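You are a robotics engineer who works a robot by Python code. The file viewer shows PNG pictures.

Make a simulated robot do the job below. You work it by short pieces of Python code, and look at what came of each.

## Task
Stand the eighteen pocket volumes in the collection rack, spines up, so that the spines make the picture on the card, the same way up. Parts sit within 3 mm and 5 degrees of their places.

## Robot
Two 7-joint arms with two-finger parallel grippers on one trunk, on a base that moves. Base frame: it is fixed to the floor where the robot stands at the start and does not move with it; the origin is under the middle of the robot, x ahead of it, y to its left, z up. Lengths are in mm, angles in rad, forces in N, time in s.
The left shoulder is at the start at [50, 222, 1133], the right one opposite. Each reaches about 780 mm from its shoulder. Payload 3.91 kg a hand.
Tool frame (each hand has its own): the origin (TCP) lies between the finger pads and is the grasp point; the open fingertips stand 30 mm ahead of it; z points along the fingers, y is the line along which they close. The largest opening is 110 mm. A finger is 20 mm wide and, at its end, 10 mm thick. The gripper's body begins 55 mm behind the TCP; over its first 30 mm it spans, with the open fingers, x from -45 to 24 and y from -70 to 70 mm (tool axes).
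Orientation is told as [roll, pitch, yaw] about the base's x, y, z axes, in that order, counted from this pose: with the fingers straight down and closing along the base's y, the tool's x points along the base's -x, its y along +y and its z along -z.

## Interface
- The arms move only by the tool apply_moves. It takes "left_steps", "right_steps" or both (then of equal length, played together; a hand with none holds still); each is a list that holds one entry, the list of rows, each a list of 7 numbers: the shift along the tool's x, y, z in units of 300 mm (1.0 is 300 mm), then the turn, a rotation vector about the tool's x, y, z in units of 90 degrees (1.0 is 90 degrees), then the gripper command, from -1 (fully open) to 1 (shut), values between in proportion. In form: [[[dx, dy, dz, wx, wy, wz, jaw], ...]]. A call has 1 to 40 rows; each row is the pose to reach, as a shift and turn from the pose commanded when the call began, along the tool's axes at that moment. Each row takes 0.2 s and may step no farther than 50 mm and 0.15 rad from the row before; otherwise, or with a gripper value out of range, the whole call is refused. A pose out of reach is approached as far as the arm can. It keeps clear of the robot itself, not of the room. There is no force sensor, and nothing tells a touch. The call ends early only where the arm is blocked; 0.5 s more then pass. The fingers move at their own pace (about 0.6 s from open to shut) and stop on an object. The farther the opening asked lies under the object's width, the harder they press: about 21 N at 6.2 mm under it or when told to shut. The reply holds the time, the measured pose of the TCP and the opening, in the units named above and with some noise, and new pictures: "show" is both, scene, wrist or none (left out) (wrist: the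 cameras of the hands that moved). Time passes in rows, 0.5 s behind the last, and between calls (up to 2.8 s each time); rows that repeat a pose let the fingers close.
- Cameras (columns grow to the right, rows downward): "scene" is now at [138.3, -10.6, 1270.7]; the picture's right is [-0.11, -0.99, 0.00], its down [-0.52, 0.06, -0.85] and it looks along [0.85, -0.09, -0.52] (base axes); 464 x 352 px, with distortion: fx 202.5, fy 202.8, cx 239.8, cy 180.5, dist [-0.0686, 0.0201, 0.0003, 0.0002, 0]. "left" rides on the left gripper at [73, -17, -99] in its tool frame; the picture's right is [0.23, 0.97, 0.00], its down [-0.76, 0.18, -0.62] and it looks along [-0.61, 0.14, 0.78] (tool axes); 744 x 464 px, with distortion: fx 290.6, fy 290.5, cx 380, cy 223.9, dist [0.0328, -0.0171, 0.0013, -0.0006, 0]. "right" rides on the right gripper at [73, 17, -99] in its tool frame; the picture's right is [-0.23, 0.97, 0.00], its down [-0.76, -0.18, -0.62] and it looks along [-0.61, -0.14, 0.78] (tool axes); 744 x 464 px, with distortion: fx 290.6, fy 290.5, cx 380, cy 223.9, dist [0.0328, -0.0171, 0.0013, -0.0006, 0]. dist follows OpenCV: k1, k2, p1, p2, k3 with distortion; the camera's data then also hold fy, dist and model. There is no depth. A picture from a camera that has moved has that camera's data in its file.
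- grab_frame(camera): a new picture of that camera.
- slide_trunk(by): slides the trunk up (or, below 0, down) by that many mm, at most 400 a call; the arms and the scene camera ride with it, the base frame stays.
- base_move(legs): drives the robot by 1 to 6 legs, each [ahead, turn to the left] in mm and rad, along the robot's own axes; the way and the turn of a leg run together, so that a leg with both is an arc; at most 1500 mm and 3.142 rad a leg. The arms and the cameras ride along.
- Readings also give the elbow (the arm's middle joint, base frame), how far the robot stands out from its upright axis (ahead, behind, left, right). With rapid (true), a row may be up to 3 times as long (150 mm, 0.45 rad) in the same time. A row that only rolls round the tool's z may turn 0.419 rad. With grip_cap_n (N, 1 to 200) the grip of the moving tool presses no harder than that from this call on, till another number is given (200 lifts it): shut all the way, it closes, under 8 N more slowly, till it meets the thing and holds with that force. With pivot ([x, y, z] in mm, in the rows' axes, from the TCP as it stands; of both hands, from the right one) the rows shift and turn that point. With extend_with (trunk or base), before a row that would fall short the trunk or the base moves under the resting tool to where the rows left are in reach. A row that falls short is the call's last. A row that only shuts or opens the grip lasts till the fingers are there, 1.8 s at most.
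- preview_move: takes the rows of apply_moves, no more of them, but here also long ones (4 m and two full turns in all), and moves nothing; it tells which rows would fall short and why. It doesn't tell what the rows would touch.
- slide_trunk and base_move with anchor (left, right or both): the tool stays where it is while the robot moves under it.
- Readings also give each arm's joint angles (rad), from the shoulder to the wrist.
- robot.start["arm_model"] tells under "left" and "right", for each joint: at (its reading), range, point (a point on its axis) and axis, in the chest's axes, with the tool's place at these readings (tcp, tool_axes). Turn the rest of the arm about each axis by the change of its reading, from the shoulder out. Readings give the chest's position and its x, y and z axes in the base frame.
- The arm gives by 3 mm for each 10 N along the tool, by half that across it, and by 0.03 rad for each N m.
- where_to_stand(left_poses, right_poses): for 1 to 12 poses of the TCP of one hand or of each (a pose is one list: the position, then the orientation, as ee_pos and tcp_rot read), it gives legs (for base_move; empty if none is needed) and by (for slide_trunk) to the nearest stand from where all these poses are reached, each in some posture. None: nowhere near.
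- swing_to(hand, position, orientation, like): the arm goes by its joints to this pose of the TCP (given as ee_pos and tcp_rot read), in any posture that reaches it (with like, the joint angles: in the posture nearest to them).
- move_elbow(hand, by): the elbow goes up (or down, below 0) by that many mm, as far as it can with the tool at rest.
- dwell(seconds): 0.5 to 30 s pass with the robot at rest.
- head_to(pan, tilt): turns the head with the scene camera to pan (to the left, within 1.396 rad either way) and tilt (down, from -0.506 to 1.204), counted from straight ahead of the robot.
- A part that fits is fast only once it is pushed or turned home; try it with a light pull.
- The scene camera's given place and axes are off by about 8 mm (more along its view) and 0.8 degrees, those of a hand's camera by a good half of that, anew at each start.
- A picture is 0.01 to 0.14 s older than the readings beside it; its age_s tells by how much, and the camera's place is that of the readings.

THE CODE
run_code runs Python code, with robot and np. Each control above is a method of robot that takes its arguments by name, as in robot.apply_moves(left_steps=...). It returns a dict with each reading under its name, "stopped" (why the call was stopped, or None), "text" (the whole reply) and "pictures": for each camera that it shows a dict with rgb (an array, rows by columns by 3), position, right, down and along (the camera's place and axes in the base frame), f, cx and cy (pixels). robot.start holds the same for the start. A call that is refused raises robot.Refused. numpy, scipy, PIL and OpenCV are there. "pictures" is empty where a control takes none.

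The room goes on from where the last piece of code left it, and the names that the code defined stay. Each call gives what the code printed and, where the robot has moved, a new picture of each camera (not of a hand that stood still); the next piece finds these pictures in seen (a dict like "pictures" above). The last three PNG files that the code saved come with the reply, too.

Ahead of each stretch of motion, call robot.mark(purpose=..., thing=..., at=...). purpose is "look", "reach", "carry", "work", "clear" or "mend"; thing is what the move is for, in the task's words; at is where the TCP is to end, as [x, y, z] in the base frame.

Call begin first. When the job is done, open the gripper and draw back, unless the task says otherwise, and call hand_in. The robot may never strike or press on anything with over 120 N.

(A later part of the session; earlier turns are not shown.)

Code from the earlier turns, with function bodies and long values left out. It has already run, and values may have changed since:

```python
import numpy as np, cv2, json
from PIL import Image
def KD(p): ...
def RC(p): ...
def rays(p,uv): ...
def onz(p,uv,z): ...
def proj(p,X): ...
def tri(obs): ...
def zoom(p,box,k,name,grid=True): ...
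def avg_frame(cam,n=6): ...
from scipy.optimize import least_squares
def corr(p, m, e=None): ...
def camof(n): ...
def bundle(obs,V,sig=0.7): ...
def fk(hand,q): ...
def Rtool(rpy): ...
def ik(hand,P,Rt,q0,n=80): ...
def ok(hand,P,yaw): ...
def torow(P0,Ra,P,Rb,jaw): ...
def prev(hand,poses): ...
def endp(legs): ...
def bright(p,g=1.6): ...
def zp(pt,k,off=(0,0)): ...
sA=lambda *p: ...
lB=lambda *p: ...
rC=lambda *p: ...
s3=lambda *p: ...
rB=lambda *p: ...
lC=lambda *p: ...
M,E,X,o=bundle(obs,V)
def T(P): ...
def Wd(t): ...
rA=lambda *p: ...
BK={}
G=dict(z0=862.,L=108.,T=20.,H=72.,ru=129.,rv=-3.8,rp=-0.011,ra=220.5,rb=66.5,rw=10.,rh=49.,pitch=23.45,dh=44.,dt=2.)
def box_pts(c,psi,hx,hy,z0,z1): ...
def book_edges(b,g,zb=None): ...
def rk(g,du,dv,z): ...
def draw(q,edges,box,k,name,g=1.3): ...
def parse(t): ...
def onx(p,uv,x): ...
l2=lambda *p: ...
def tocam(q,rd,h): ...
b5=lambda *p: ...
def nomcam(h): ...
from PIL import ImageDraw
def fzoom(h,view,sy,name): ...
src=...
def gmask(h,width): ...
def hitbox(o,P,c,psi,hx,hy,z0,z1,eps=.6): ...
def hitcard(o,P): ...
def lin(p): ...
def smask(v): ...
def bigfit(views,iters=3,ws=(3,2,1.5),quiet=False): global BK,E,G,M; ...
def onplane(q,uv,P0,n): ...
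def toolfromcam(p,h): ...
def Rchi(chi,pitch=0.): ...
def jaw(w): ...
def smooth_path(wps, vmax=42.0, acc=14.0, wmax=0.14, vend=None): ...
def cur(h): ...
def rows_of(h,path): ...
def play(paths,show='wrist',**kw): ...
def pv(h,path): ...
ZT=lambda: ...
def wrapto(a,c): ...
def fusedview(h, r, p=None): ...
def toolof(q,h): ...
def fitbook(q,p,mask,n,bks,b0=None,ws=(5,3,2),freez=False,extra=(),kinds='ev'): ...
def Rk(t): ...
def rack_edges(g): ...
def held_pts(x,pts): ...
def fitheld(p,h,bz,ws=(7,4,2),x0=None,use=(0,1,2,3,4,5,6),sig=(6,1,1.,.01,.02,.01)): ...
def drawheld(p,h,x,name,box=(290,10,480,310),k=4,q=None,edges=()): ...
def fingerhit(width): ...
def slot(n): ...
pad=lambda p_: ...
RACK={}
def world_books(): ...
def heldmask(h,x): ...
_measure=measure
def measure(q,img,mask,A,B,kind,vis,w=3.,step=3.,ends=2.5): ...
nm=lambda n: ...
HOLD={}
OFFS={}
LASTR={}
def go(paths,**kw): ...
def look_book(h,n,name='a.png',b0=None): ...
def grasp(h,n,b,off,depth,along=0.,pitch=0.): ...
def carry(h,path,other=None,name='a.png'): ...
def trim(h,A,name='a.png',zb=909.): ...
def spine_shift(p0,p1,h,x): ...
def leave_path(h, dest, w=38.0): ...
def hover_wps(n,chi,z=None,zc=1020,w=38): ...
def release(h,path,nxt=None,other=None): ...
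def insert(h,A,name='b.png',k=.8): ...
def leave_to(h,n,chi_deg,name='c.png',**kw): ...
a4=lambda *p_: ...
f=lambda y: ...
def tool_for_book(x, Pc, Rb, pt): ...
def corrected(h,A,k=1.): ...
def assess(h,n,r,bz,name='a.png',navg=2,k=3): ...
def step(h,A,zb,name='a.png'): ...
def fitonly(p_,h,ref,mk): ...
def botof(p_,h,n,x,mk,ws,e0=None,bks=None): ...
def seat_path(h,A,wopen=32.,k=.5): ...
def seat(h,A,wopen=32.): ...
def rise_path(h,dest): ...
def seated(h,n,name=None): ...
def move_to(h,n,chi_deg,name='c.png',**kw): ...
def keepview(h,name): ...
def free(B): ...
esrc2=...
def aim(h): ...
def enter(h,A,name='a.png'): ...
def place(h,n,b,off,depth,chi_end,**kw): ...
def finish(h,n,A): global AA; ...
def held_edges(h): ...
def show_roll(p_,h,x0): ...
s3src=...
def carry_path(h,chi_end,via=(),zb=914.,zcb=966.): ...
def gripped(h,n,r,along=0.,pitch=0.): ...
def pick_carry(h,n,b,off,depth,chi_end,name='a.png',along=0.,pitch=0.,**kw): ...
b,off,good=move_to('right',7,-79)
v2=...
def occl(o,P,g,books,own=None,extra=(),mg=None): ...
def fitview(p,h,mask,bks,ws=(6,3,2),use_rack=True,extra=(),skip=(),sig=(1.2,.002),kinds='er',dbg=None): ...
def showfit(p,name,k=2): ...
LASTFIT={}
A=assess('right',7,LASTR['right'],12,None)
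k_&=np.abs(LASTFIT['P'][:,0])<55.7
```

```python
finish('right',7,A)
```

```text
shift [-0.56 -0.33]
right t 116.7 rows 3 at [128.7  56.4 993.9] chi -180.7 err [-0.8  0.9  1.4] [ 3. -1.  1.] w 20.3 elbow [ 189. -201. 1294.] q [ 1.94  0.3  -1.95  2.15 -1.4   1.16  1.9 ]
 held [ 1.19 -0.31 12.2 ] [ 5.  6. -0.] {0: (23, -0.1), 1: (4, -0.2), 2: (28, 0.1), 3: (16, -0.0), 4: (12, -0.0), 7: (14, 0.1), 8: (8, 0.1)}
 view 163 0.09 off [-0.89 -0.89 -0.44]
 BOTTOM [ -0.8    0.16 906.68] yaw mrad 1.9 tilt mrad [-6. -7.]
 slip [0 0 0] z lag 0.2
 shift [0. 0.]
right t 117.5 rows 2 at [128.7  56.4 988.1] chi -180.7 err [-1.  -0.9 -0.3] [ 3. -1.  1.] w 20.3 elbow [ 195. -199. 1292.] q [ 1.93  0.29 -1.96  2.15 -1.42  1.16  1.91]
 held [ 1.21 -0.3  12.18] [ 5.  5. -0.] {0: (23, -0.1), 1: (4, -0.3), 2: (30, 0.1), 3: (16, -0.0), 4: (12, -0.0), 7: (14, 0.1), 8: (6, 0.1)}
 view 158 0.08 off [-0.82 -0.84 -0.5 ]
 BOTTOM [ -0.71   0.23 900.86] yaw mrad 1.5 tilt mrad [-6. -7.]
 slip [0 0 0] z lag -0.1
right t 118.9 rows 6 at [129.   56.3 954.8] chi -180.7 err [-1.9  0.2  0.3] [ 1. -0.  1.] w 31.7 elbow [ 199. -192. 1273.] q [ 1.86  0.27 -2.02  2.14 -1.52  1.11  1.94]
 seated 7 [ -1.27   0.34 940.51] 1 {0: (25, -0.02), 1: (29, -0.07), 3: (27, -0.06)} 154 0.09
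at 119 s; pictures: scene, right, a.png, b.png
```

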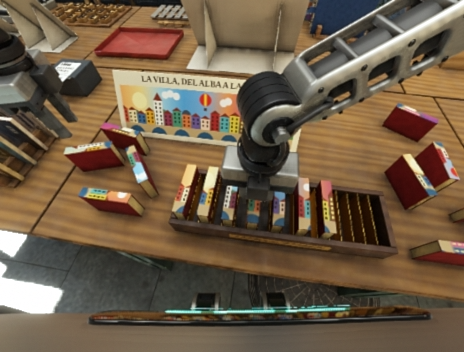

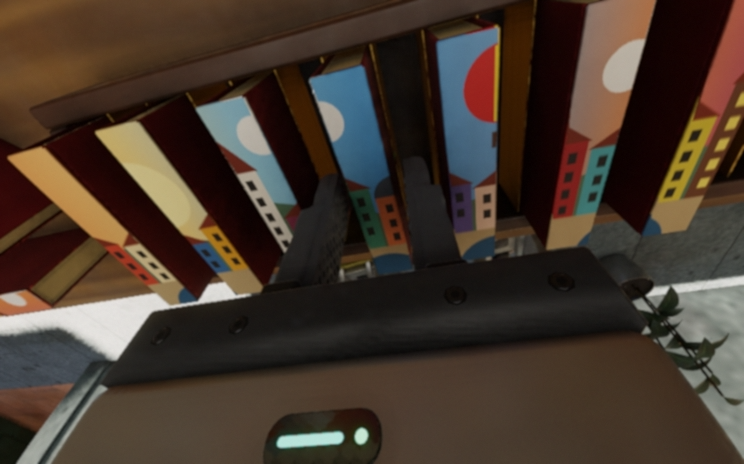

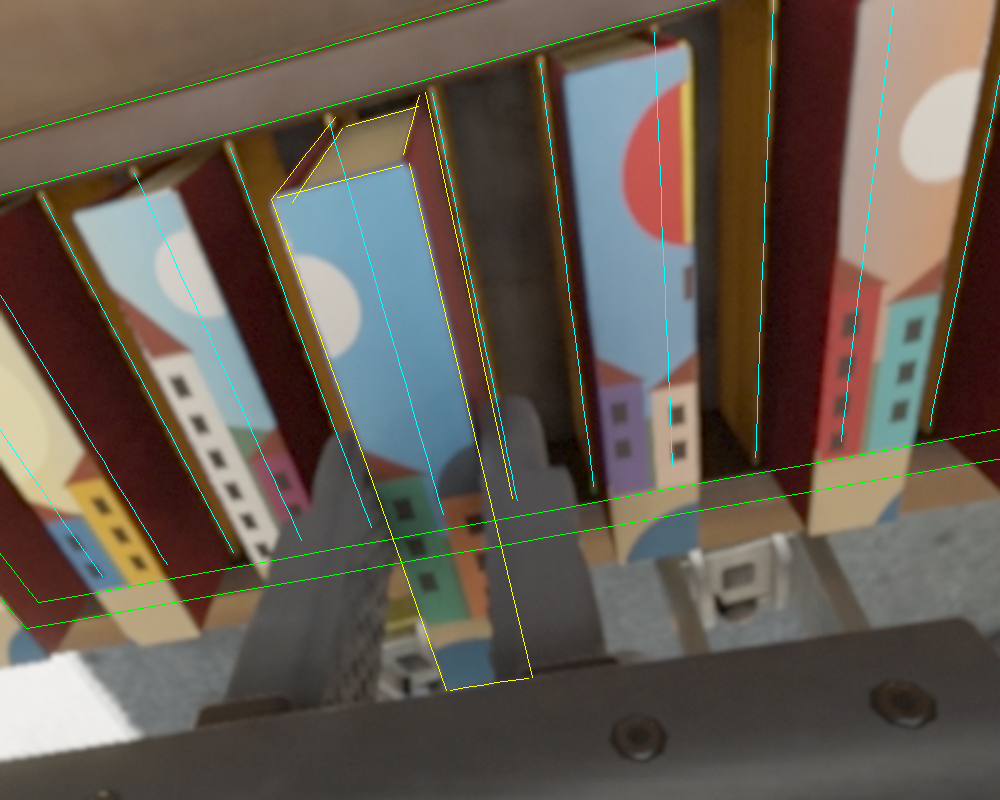

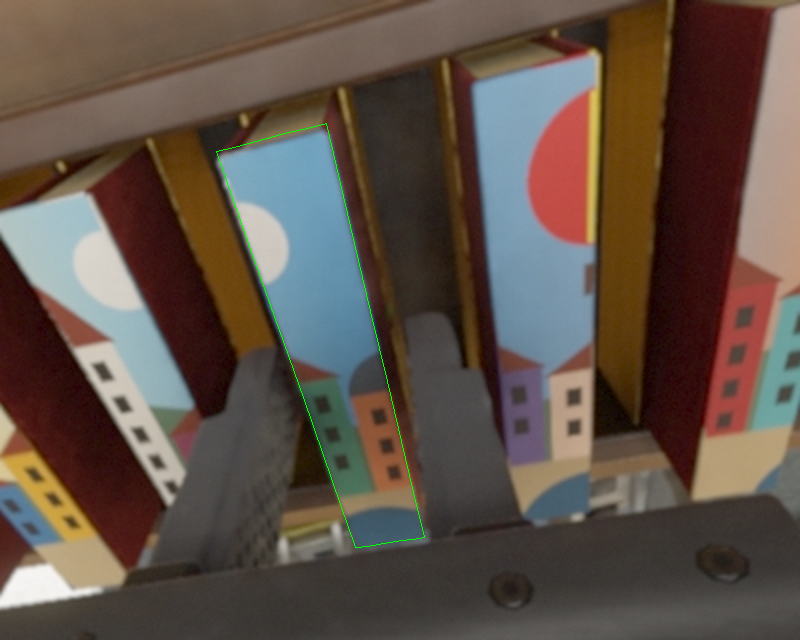

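```python
s4=r'''
def step(h,A,zb,name='a.png'):
    c=aim(h); z0=A['bot'][2]; lat=np.linalg.norm((c-cur(h))[:2])>.1; print(' shift',(c-cur(h))[[0,1]]); zs=[]
    if z0>935:
        zs=[z0-2,z0-8]; m=int(np.ceil((zs[-1]-913)/10)); zs+=list(np.linspace(zs[-1],913,m+1)[1:])
    elif lat: zs=[z0-max(.6,min((z0-zb)*.5,z0-(906.3 if HOLD[h].get('inrim') else 910.3)))]
    z1=zs[-1] if zs else z0; m=max(1 if zs else 2,int(np.ceil((z1-zb)/3.3))); zs+=list(np.linspace(z1,zb,m+1)[1:])
    r=go({h:np.array([c-[0,0,z0-z,0,0,0] for z in zs])}); B=assess(h,HOLD[h]['n'],r,HOLD[h]['bz'],name,k=2.5)
    B['slip']=spine_shift(A['p'],B['p'],h,A['x']); B['lag']=B['P'][2]-(A['P'][2]-(z0-zb))
    print(' slip',B['slip'],'z lag',round(B['lag'],1)); return B
'''
exec(s4)
b,off,good=move_to('right',10,-181); print(good)
if good:
    A=pick_carry('right',10,b,off,11,0.,zb=947.,zcb=972.)
```

```text
18 every row is in reach
right t 122.9 rows 18 at [ 286.9 -382.9  988.4] chi -181.6 err [ 0.2 -1.2  0.2] [1. 2. 2.] w 37.4 elbow [   9. -455. 1212.] q [ 1.97  1.44 -2.08  1.63 -1.52  1.46  0.34]
 book 10 moved by [-0.12 -0.01] -0.2 {0: (11, -0.35), 1: (39, 0.02), 2: (19, -0.09), 3: (39, 0.05)} view [ 0.81 -1.16  0.25] 145 0.26 off [ 1.03 -2.37  0.22]
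True
right t 124.5 rows 6 at [ 285.8 -380.5  952.2] chi -181.8 err [ 0.  -0.3  0.9] [ 3.  1. -3.] w 20.0 elbow [  13. -450. 1207.] q [ 1.89  1.42 -2.11  1.62 -1.53  1.34  0.36]
 gripped [ 0.81 -0.32 18.62] [ 1. -2. -1.] expected [ 0.   -0.35 19.  ] {0: (17, 0.1), 1: (4, -0.3), 2: (30, 0.1), 3: (15, -0.1), 4: (12, 0.3), 7: (14, -0.1), 8: (8, -0.4)}
31 every row is in reach
right t 131.1 rows 31 at [ 130.9  -13.  1040.2] chi -0.7 err [-2.3  0.4  0.6] [-1. -1. -0.] w 20.0 elbow [ 169. -293. 1284.] q [ 1.95  0.61 -1.8   2.32 -1.34  1.36 -1.35]
 held [ 0.82 -0.32 18.5 ] [-0.  2. -0.] {0: (20, 0.1), 1: (4, -0.5), 2: (29, -0.0), 3: (16, -0.3), 4: (12, 0.2), 7: (14, -0.3), 8: (8, -0.2)}
 view 318 0.13 off [-1.48  0.5  -0.64]
 BOTTOM [ -0.88   1.11 946.48] yaw mrad -0.5 tilt mrad [-0.  1.]
at 131 s; pictures: scene, right, c.png, a.png
```

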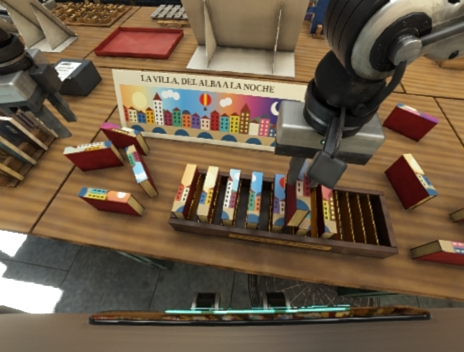

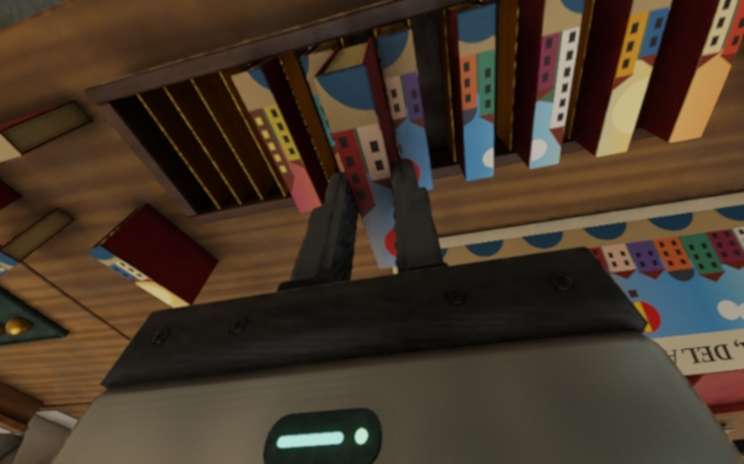

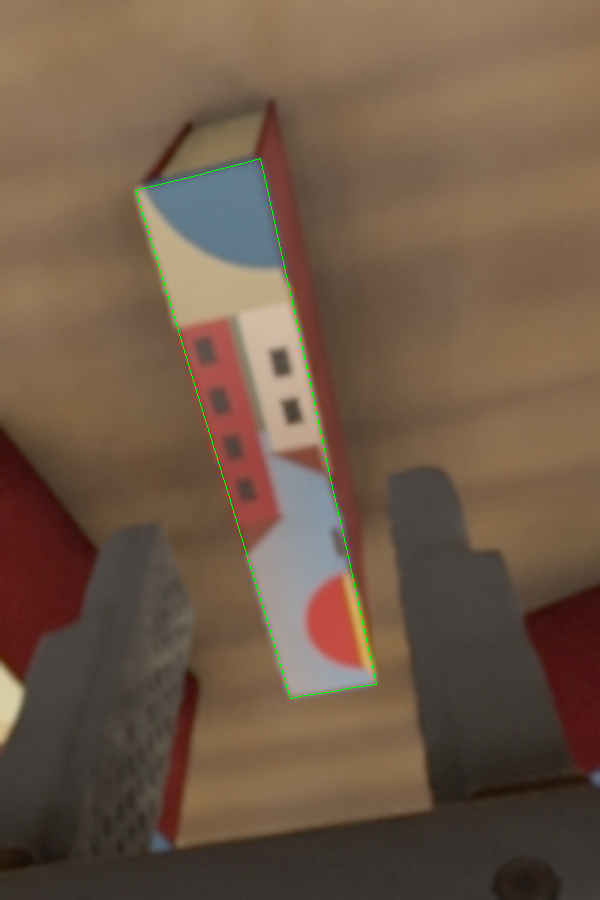

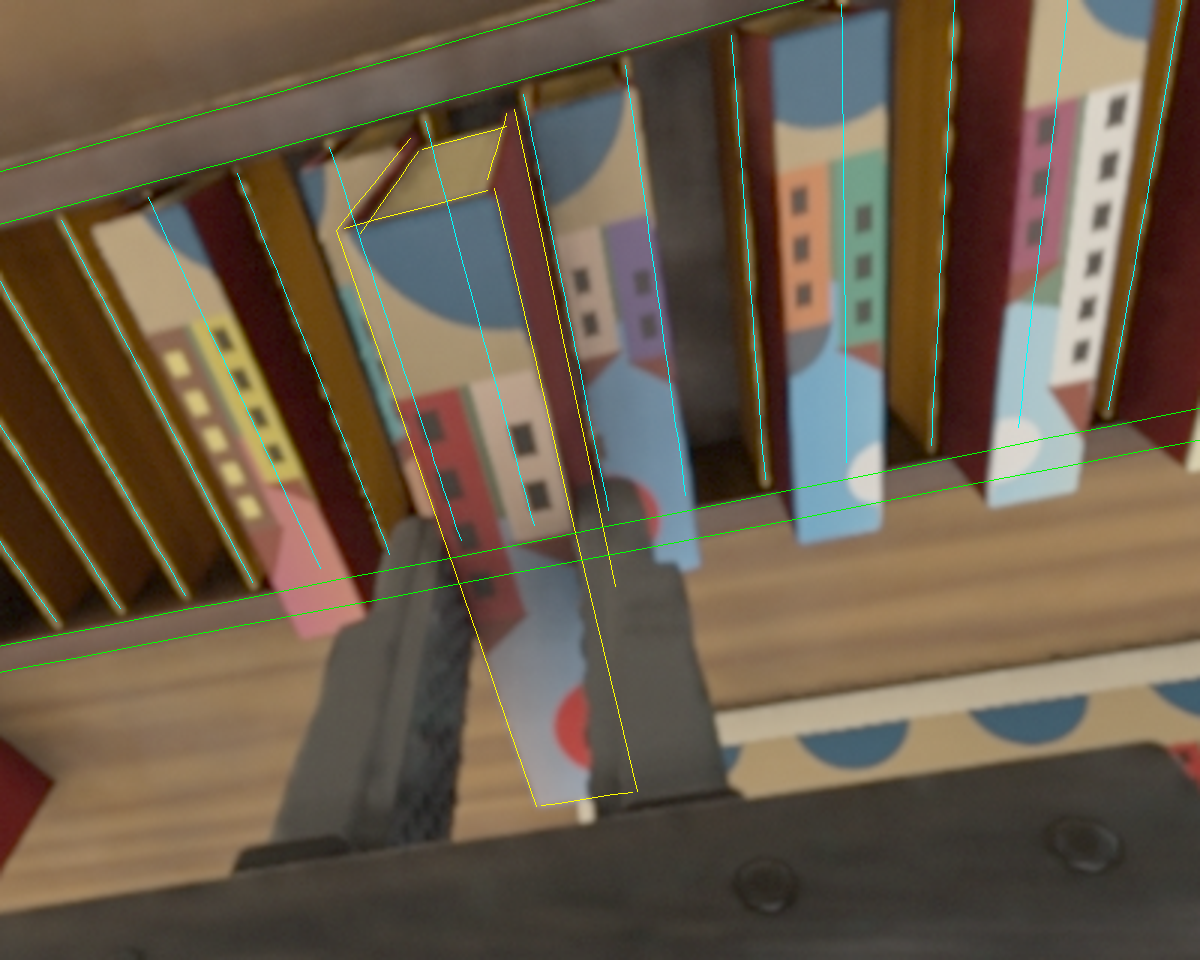

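```python
A,okk=enter('right',A); print(okk)
```

```text
shift [ 1.17 -1.13]
right t 132.7 rows 7 at [ 132.   -14.2 1000.3] chi -0.7 err [-0.1  0.4  0.6] [-1.  1. -2.] w 20.0 elbow [ 179. -289. 1266.] q [ 1.86  0.6  -1.87  2.33 -1.49  1.31 -1.32]
 held [ 0.78 -0.34 18.6 ] [ 1. -0. -1.] {0: (20, 0.1), 1: (4, -0.3), 2: (25, 0.1), 3: (16, -0.3), 4: (11, 0.2), 7: (14, -0.3), 8: (6, -0.4)}
 view 297 0.13 off [-0.81 -0.02 -0.51]
 BOTTOM [  0.99  -0.62 906.64] yaw mrad -1.6 tilt mrad [-0.  2.]
 slip [0 0 0] z lag 0.1
 shift [0.   0.42]
right t 133.6 rows 3 at [132.  -13.7 994.5] chi -0.7 err [-0.2 -0.4 -0.1] [-1. -1. -0.] w 20.0 elbow [ 180. -285. 1260.] q [ 1.85  0.6  -1.88  2.32 -1.51  1.31 -1.31]
 held [ 0.76 -0.37 18.66] [ 2. -2. -1.] {0: (20, 0.0), 1: (4, -0.3), 2: (29, 0.2), 3: (16, -0.3), 4: (10, 0.4), 7: (13, -0.1), 8: (5, -0.5)}
 view 304 0.1 off [-0.93  0.39 -0.29]
 BOTTOM [  1.1    0.12 901.06] yaw mrad 0.2 tilt mrad [-3.  3.]
 slip [0 0 0] z lag 0.2
True
at 134 s; pictures: scene, right, a.png
```

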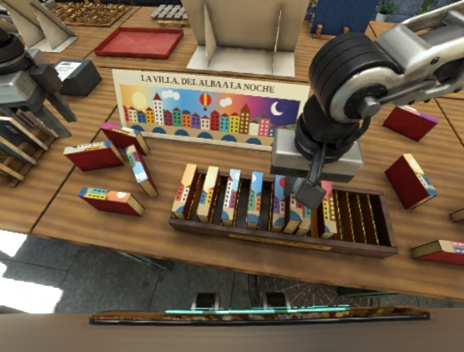

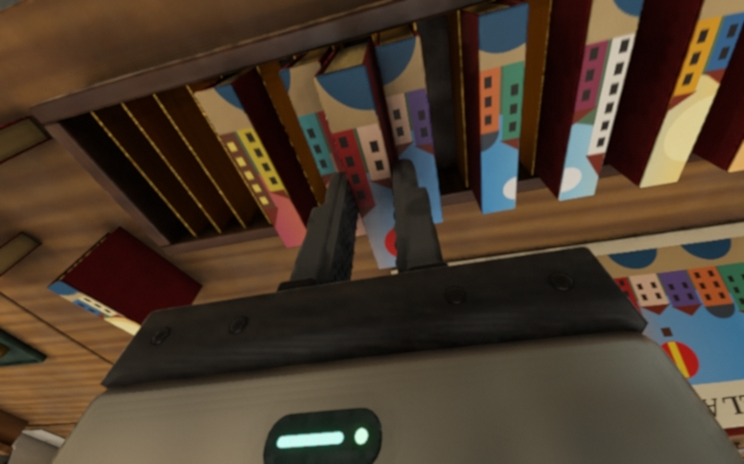

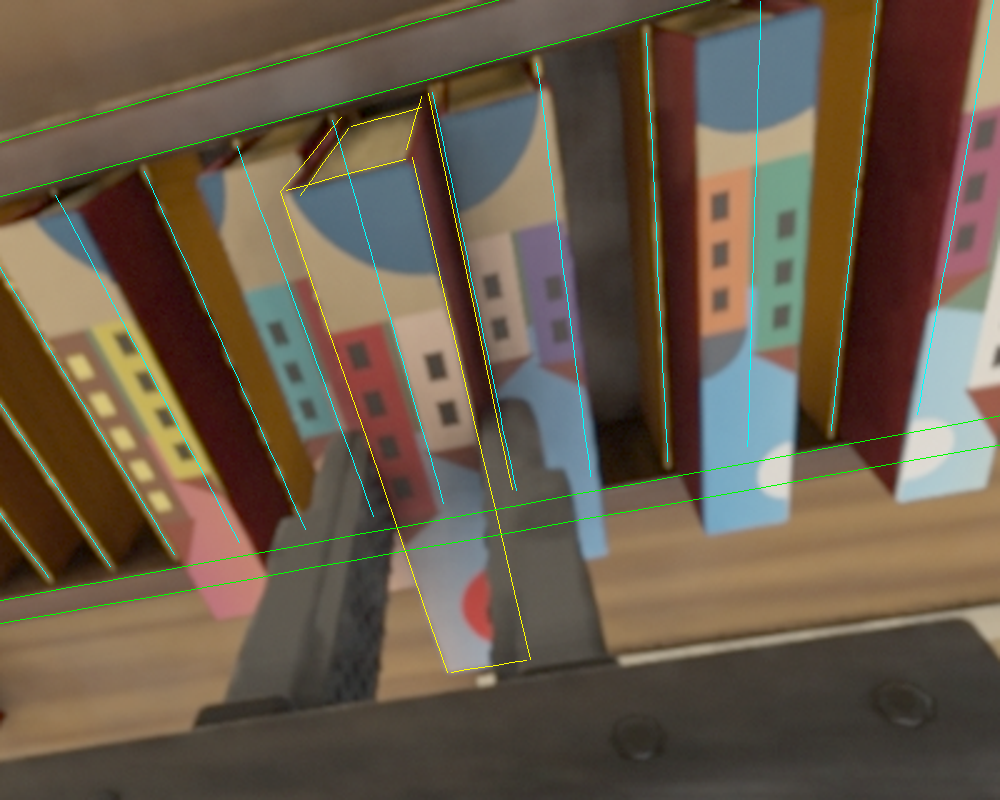

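```python
r=seat('right',A,28.); print(seated('right',10,'a.png'))
```

```text
right t 134.9 rows 5 at [131.6 -13.8 973. ] chi -0.7 err [-1.  -1.1  0.5] [ 1.  1. -0.] w 28.4 elbow [ 183. -285. 1250.] q [ 1.82  0.58 -1.94  2.32 -1.58  1.26 -1.29]
 seated 10 [ -0.27  -0.13 941.2 ] 3 {0: (8, 0.29), 1: (40, -0.28), 2: (21, 0.08), 3: (18, -0.49)} 326 0.09
True
at 135 s; pictures: scene, right, a.png
```

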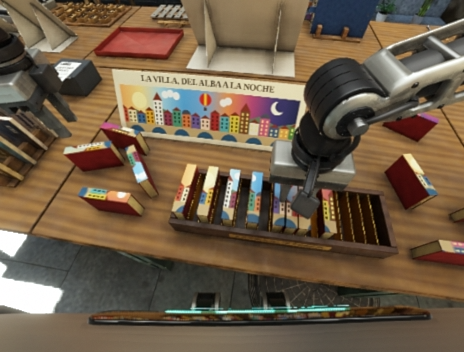

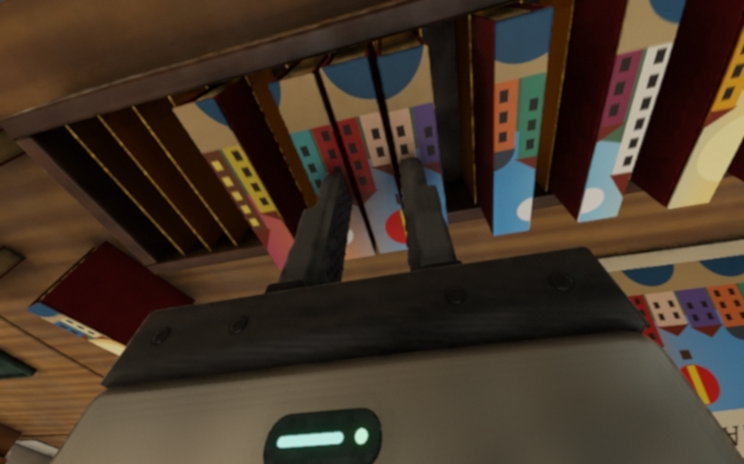

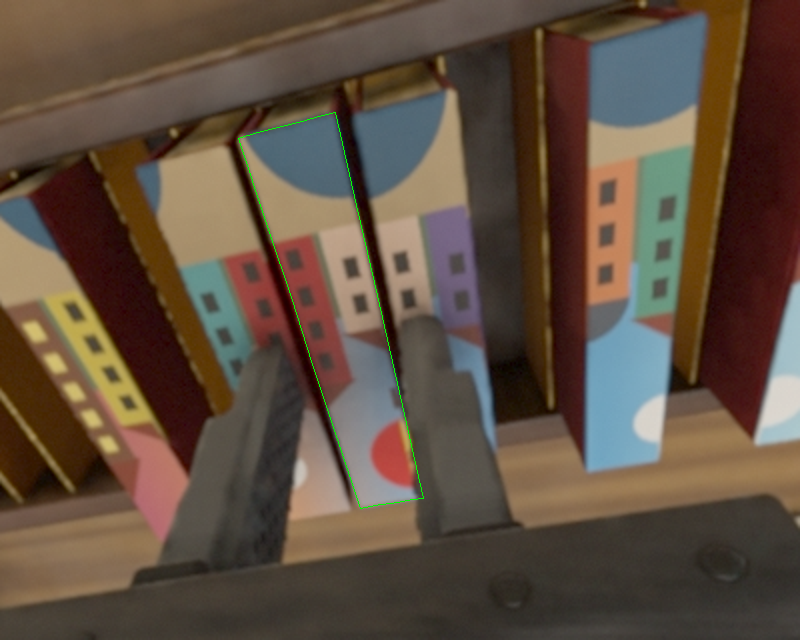

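```python
OFFS[('right',0)]=np.array([-.8,.1])
b,off,good=move_to('right',2,13,zc=1025); print(good)
if good: A=pick_carry('right',2,b,off,11,0.,zb=947.,zcb=972.)
```

```text
14 every row is in reach
right t 138.1 rows 14 at [ 236.1 -302.6  988.4] chi 13.3 err [-0.5  0.4 -0.2] [ 4.  4. -2.] w 37.7 elbow [  -7. -458. 1200.] q [ 1.83  1.5  -1.92  2.   -1.58  1.49 -2.73]
 book 2 moved by [-0.43 -0.09] 0.01 {0: (12, 0.29), 1: (40, -0.03), 2: (18, 0.15), 3: (40, -0.0)} view [-0.39 -0.37  0.4 ] 167 0.16 off [-1.74 -0.48 -0.4 ]
True
right t 139.6 rows 6 at [ 237.4 -302.2  952.8] chi 13.3 err [1.1 0.5 0.1] [ 4.  4. -2.] w 20.7 elbow [   0. -455. 1198.] q [ 1.75  1.47 -1.96  1.98 -1.63  1.38 -2.73]
 gripped [ 1.53 -0.42 18.75] [-0. -9. -0.] expected [ 0.   -0.35 19.  ] {0: (22, 0.1), 1: (4, -0.1), 2: (30, -0.0), 3: (16, -0.3), 4: (11, 0.2), 7: (12, -0.2), 8: (6, -0.6)}
21 every row is in reach
right t 144.2 rows 21 at [ 133.6  173.9 1040.3] chi -0.7 err [-0.9  2.3  0.8] [4. 0. 3.] w 20.7 elbow [ 192. -105. 1280.] q [ 1.85 -0.02 -1.71  1.73 -1.31  1.38 -1.29]
 held [ 1.51 -0.35 18.5 ] [-2. -4.  0.] {0: (20, 0.1), 1: (4, -0.1), 2: (28, -0.1), 3: (16, -0.2), 4: (12, 0.2), 7: (13, -0.4), 8: (8, -0.6)}
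 view 147 0.2 off [-0.71  0.28 -0.33]
 BOTTOM [  0.02   1.11 946.92] yaw mrad 2.4 tilt mrad [-4. -6.]
at 144 s; pictures: scene, right, c.png, a.png
```

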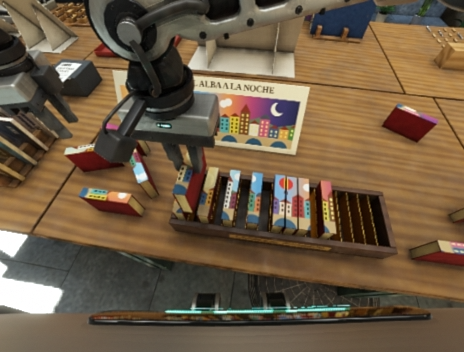

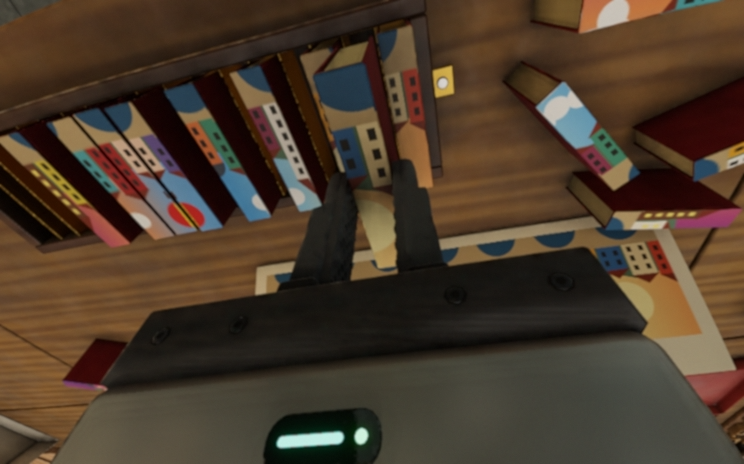

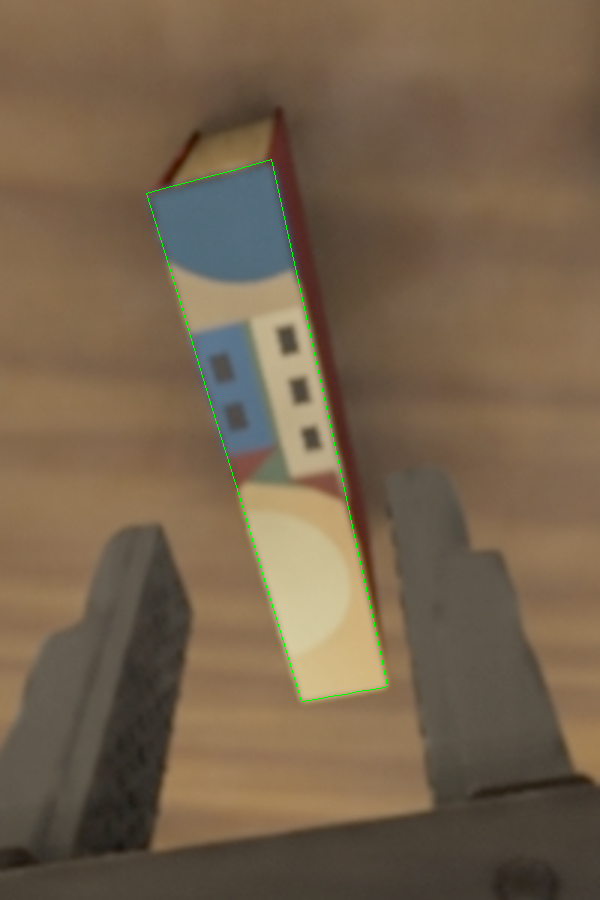

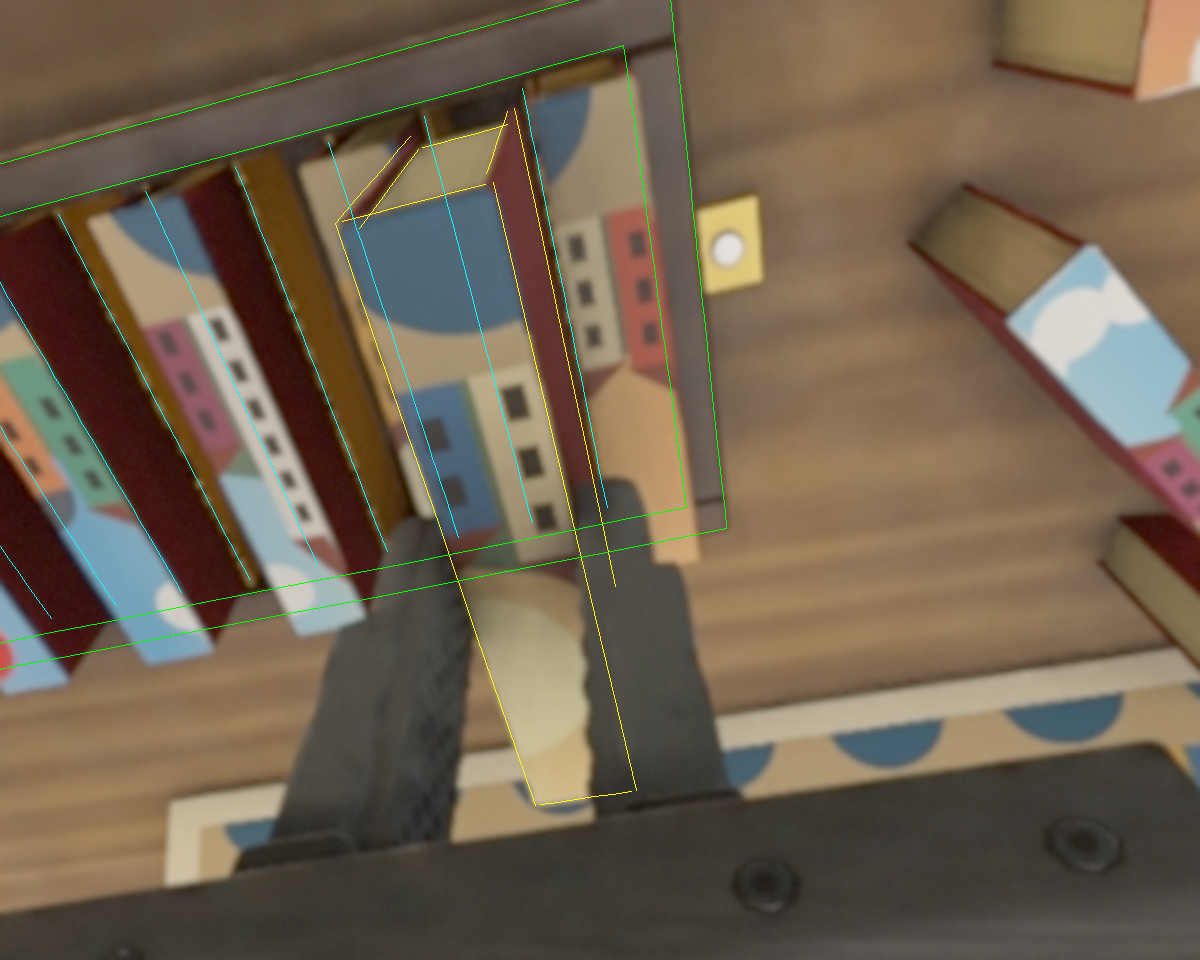

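```python
i0=src.index('def measure'); exec(src[i0:].replace('def measure','def _measure').replace('good&=y1>.02','good&=y1>.009').replace('np.clip(y1[good]/.08,.3,1)','np.clip(y1[good]/.05,.3,1)'))
s3src=s3src.replace("sig=(6,.2,1.,.006,.02,.003)","sig=(6,.2,1.,.012,.02,.003)").replace("'right':(-.35,.004,0.)","'right':(-.35,.002,0.)")
exec(s3src); exec(esrc2); exec(s4)
HOLD['right']['est']=[]
A=assess('right',2,LASTR['right'],19,None,navg=4); showfit(A['p'],'a.png')
```

```text
held [ 1.53 -0.38 18.43] [-10.  -4.  -0.] {0: (20, 0.0), 1: (4, -0.2), 2: (29, -0.0), 3: (16, -0.2), 4: (12, 0.1), 7: (14, -0.1), 8: (8, -0.3)}
 view 188 0.17 off [-0.71 -0.02 -0.52]
 BOTTOM [ -0.06   1.36 946.81] yaw mrad 3.3 tilt mrad [ -3. -14.]
at 144 s; pictures: a.png
```

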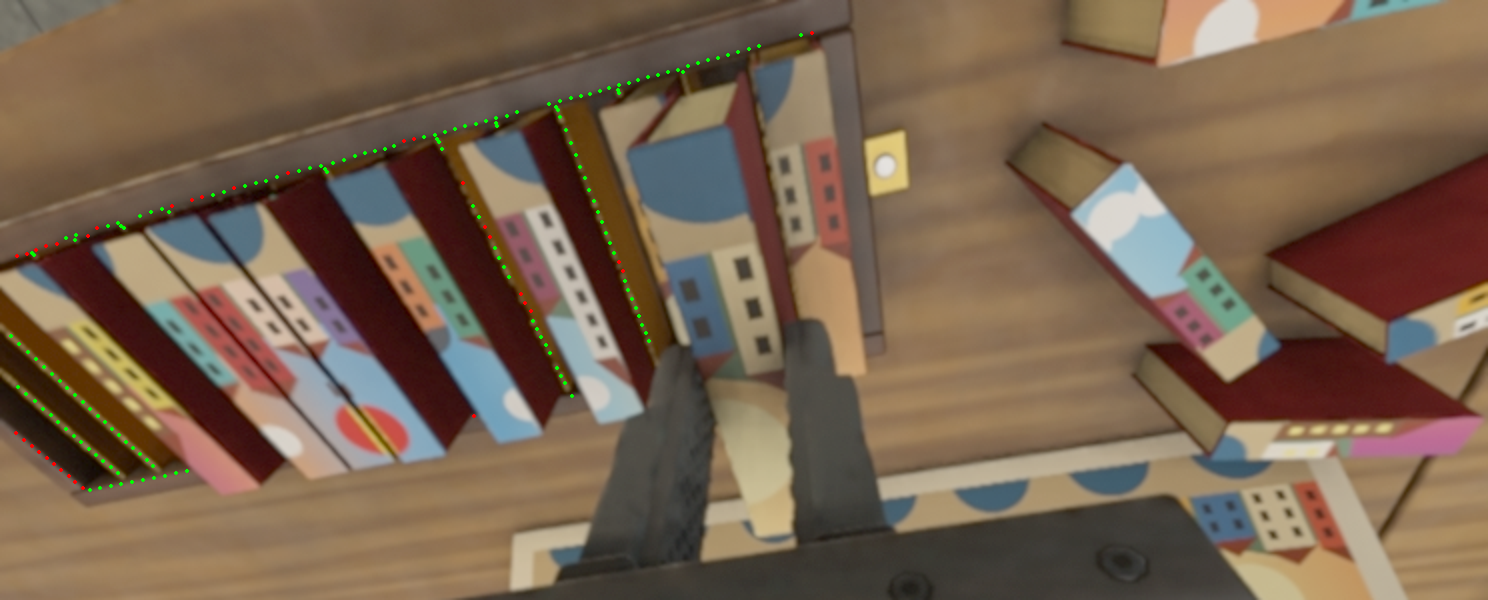

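```python
def finish(h,n,A):
    global AA
    A,okk=enter(h,A); AA=A
    assert okk,'book %d did not enter freely'%n
    seat(h,A,28. if (n-1 in RACK or n+1 in RACK) else 32.); assert seated(h,n,'b.png'),'book %d not seated'%n
finish('right',2,A)
```

```text
shift [ 0.   -1.36]
right t 145.9 rows 7 at [ 133.6  172.5 1000.1] chi -0.7 err [-0.2  0.1  0. ] [4. 0. 5.] w 20.7 elbow [ 196. -103. 1258.] q [ 1.79 -0.04 -1.78  1.74 -1.39  1.32 -1.27]
 held [ 1.49 -0.39 18.51] [-8. -5. -1.] {0: (20, 0.1), 1: (4, -0.1), 2: (29, 0.0), 3: (16, -0.1), 4: (12, 0.1), 7: (14, -0.1), 8: (7, -0.4)}
 view 144 0.15 off [-0.57  0.28 -0.46]
 BOTTOM [  0.15   0.05 906.58] yaw mrad 4.9 tilt mrad [ -3. -11.]
 slip [0 0 0] z lag 0.1
 shift [0. 0.]
right t 146.7 rows 2 at [133.6 172.5 994.4] chi -0.7 err [-1.1  1.1 -0.2] [ 4. -1.  5.] w 20.7 elbow [ 197.  -97. 1253.] q [ 1.78 -0.04 -1.79  1.74 -1.4   1.31 -1.26]
 held [ 1.49 -0.38 18.49] [-7. -5. -1.] {0: (21, 0.1), 1: (4, -0.1), 2: (30, 0.0), 3: (16, -0.1), 4: (12, 0.1), 7: (14, -0.1), 8: (7, -0.4)}
 view 115 0.12 off [-1.24  0.38 -0.71]
 BOTTOM [ -0.35   0.09 900.66] yaw mrad 5.4 tilt mrad [ -5. -10.]
 slip [0 0 0] z lag -0.3
right t 147.9 rows 5 at [134.  172.5 973.5] chi -0.7 err [-1.4 -0.7 -0.4] [4. 0. 5.] w 28.5 elbow [ 197.  -97. 1243.] q [ 1.74 -0.05 -1.83  1.74 -1.44  1.28 -1.25]
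 seated 2 [ -1.82  -0.04 941.32] 0 {0: (8, 0.25), 1: (40, -0.19), 2: (21, 0.07), 3: (18, -0.54)} 89 0.22
at 148 s; pictures: scene, right, a.png, b.png
```

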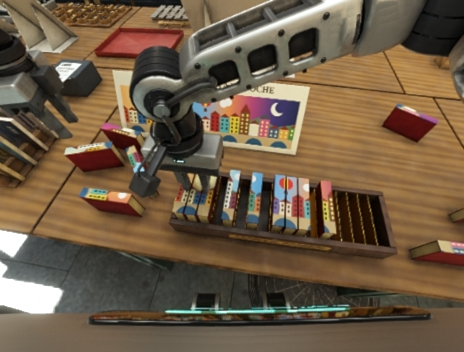

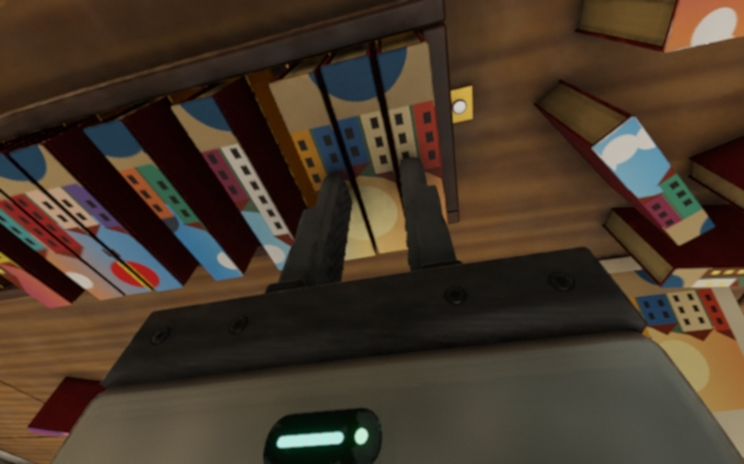

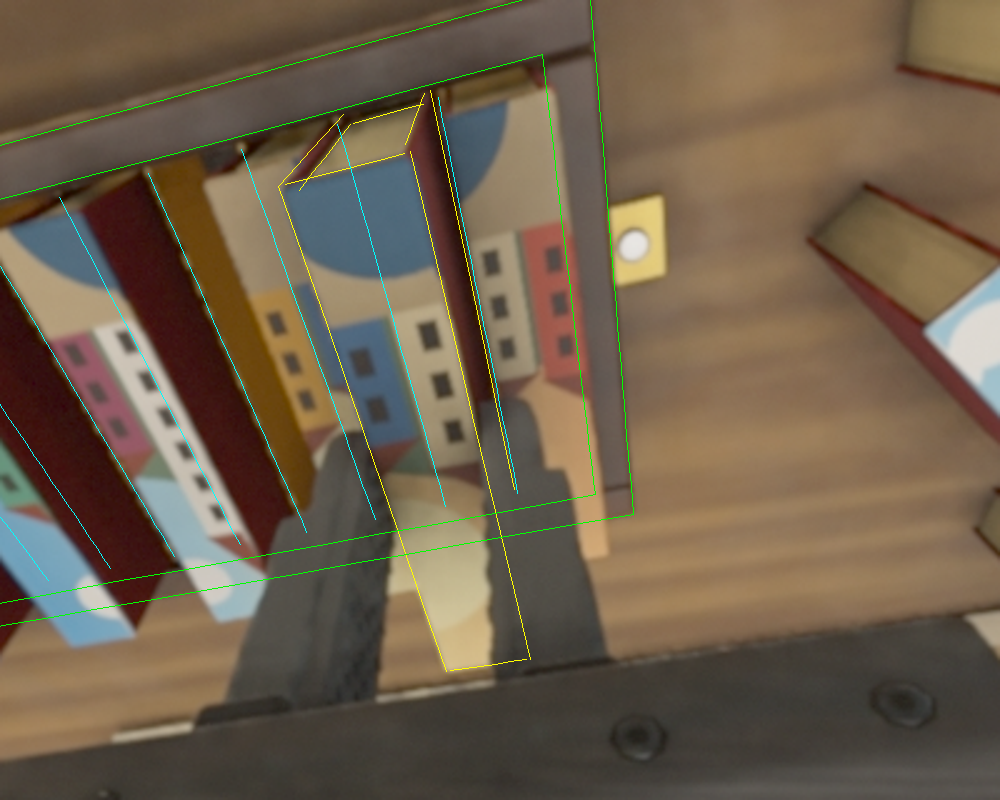

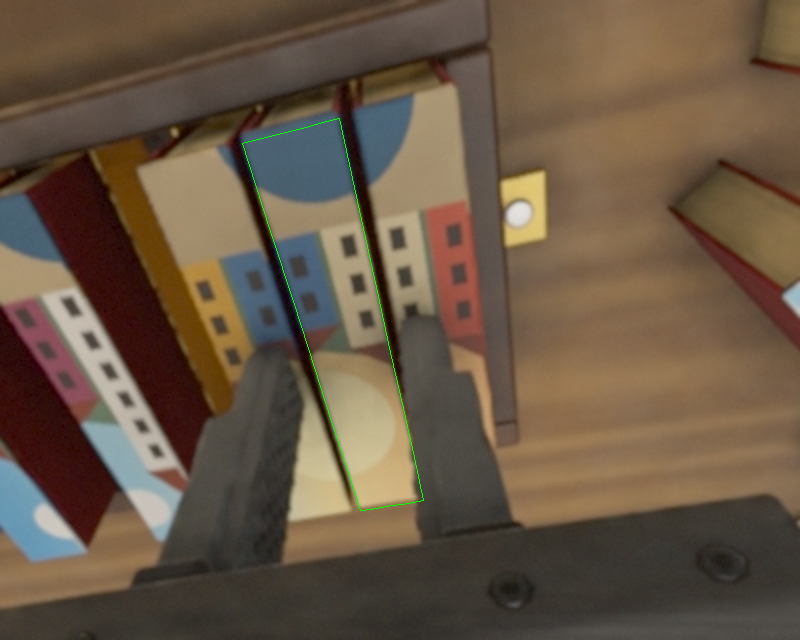

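```python
b,off,good=move_to('right',8,9,zc=1025); print(good)
if good: A=pick_carry('right',8,b,off,11,0.,zb=947.,zcb=972.)
```

```text
22 right hand would fall short: row 10, 11, 12, 13, 14, 15, 16, 17, 18, 19, 20, 21, 22 (row 10: joint 4 at its end (1 is at the shoulder); short by 6.0 mm and 0.0 rad; another posture of the arm reaches the last pose; with extend_with the robot looks for a place from which the rows are in reach)
Traceback (most recent call last):
  File "code81", line 2, in <module>
    b,off,good=move_to('right',8,9,zc=1025); print(good)
               ~~~~~~~^^^^^^^^^^^^^^^^^^^^^
AssertionError
at 148 s; pictures: scene
```

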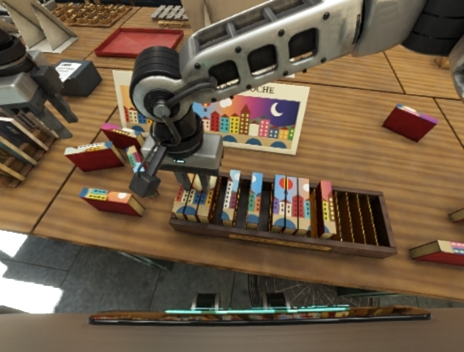

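```python
def move_to(h,n,chi_deg,name='c.png',via=(),other=None,**kw):
    path=rise_path(h,[list(v) for v in via]+hover_wps(n,np.radians(chi_deg),**kw)); t=pv(h,path); print(len(path),t); assert t.startswith('every')
    robot.mark(purpose='reach',thing=nm(n),at=list(Wd([*BK[n][:2],ZT()+15])))
    go({h:path,**(other or {})}); return look_book(h,n,name)
b,off,good=move_to('right',8,9,zc=1025,via=[[190,-230,1025,.05,0,34,150]]); print(good)
```

```text
22 right hand would fall short: row 18, 19, 20, 21, 22 (row 18: joint 7 at its end (1 is at the shoulder); short by 17.0 mm and 0.017 rad; another posture of the arm reaches the last pose; with extend_with the robot looks for a place from which the rows are in reach)
Traceback (most recent call last):
  File "code82", line 6, in <module>
    b,off,good=move_to('right',8,9,zc=1025,via=[[190,-230,1025,.05,0,34,150]]); print(good)
               ~~~~~~~^^^^^^^^^^^^^^^^^^^^^^^^^^^^^^^^^^^^^^^^^^^^^^^^^^^^^^^^
  File "code82", line 3, in move_to
    path=rise_path(h,[list(v) for v in via]+hover_wps(n,np.radians(chi_deg),**kw)); t=pv(h,path); print(len(path),t); assert t.startswith('every')
                                                                                                                             ~~~~~~~~~~~~^^^^^^^^^
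AssertionError
at 148 s; pictures: scene
```

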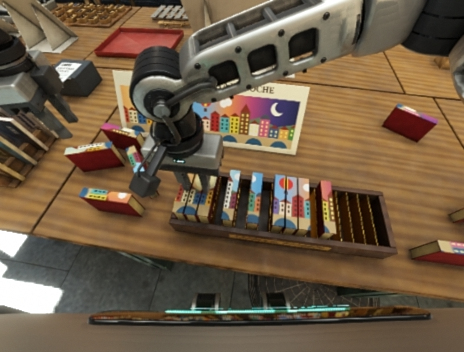

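```python
b,off,good=move_to('right',8,-171,zc=1025,via=[[190,-230,1025,-1.9,0,34,150]]); print(good)
OFFS[('right',-3)]=np.array([-.8,-.9])
if good: A=pick_carry('right',8,b,off,11,-np.pi,zb=947.,zcb=972.,via=[(200,-220,-3.06,150)])
```

```text
28 every row is in reach
right t 154.0 rows 28 at [  85.7 -459.3  988.4] chi -170.9 err [-1.1 -2.1  1.9] [ 2.  1. -1.] w 37.6 elbow [-202. -446. 1171.] q [ 1.76  2.19 -1.73  2.05 -1.67  1.61 -0.14]
 book 8 moved by [-0.09 -0.04] 0.16 {0: (18, -0.06), 1: (38, -0.05), 2: (11, -0.26), 3: (39, -0.05)} view [ 0.96 -1.46 -0.16] 166 0.22 off [ 0.19 -3.12  1.3 ]
True
right t 155.7 rows 6 at [  85.4 -456.2  951.1] chi -170.7 err [-0.1 -0.3  0.4] [-0. -1. -3.] w 20.9 elbow [-200. -443. 1171.] q [ 1.73  2.18 -1.86  2.05 -1.73  1.48 -0.12]
 gripped [-1.28 -0.53 17.77] [ 0. -4. -0.] expected [ 0.   -0.35 19.  ] {0: (21, 0.0), 1: (3, -0.2), 2: (29, -0.2), 3: (15, -0.0), 4: (10, 0.4), 7: (14, -0.2), 8: (9, -0.8)}
21 every row is in reach
right t 160.3 rows 21 at [ 132.1   32.9 1039.3] chi -180.7 err [-2.  -0.3  0.8] [-4. -3.  2.] w 20.9 elbow [ 202. -243. 1202.] q [ 1.54  0.46 -1.46  2.21 -1.53  1.67  1.9 ]
 held [-1.09 -0.44 17.97] [-9.  3.  1.] {0: (21, -0.1), 1: (3, -1.0), 2: (28, -0.1), 3: (15, -0.1), 4: (11, 0.1), 7: (15, 0.0), 8: (8, -0.2)}
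 view 291 0.09 off [-1.18 -1.52  0.05]
 BOTTOM [  0.35  -2.02 946.86] yaw mrad 0.8 tilt mrad [-7. 14.]
at 160 s; pictures: scene, right, c.png, a.png
```

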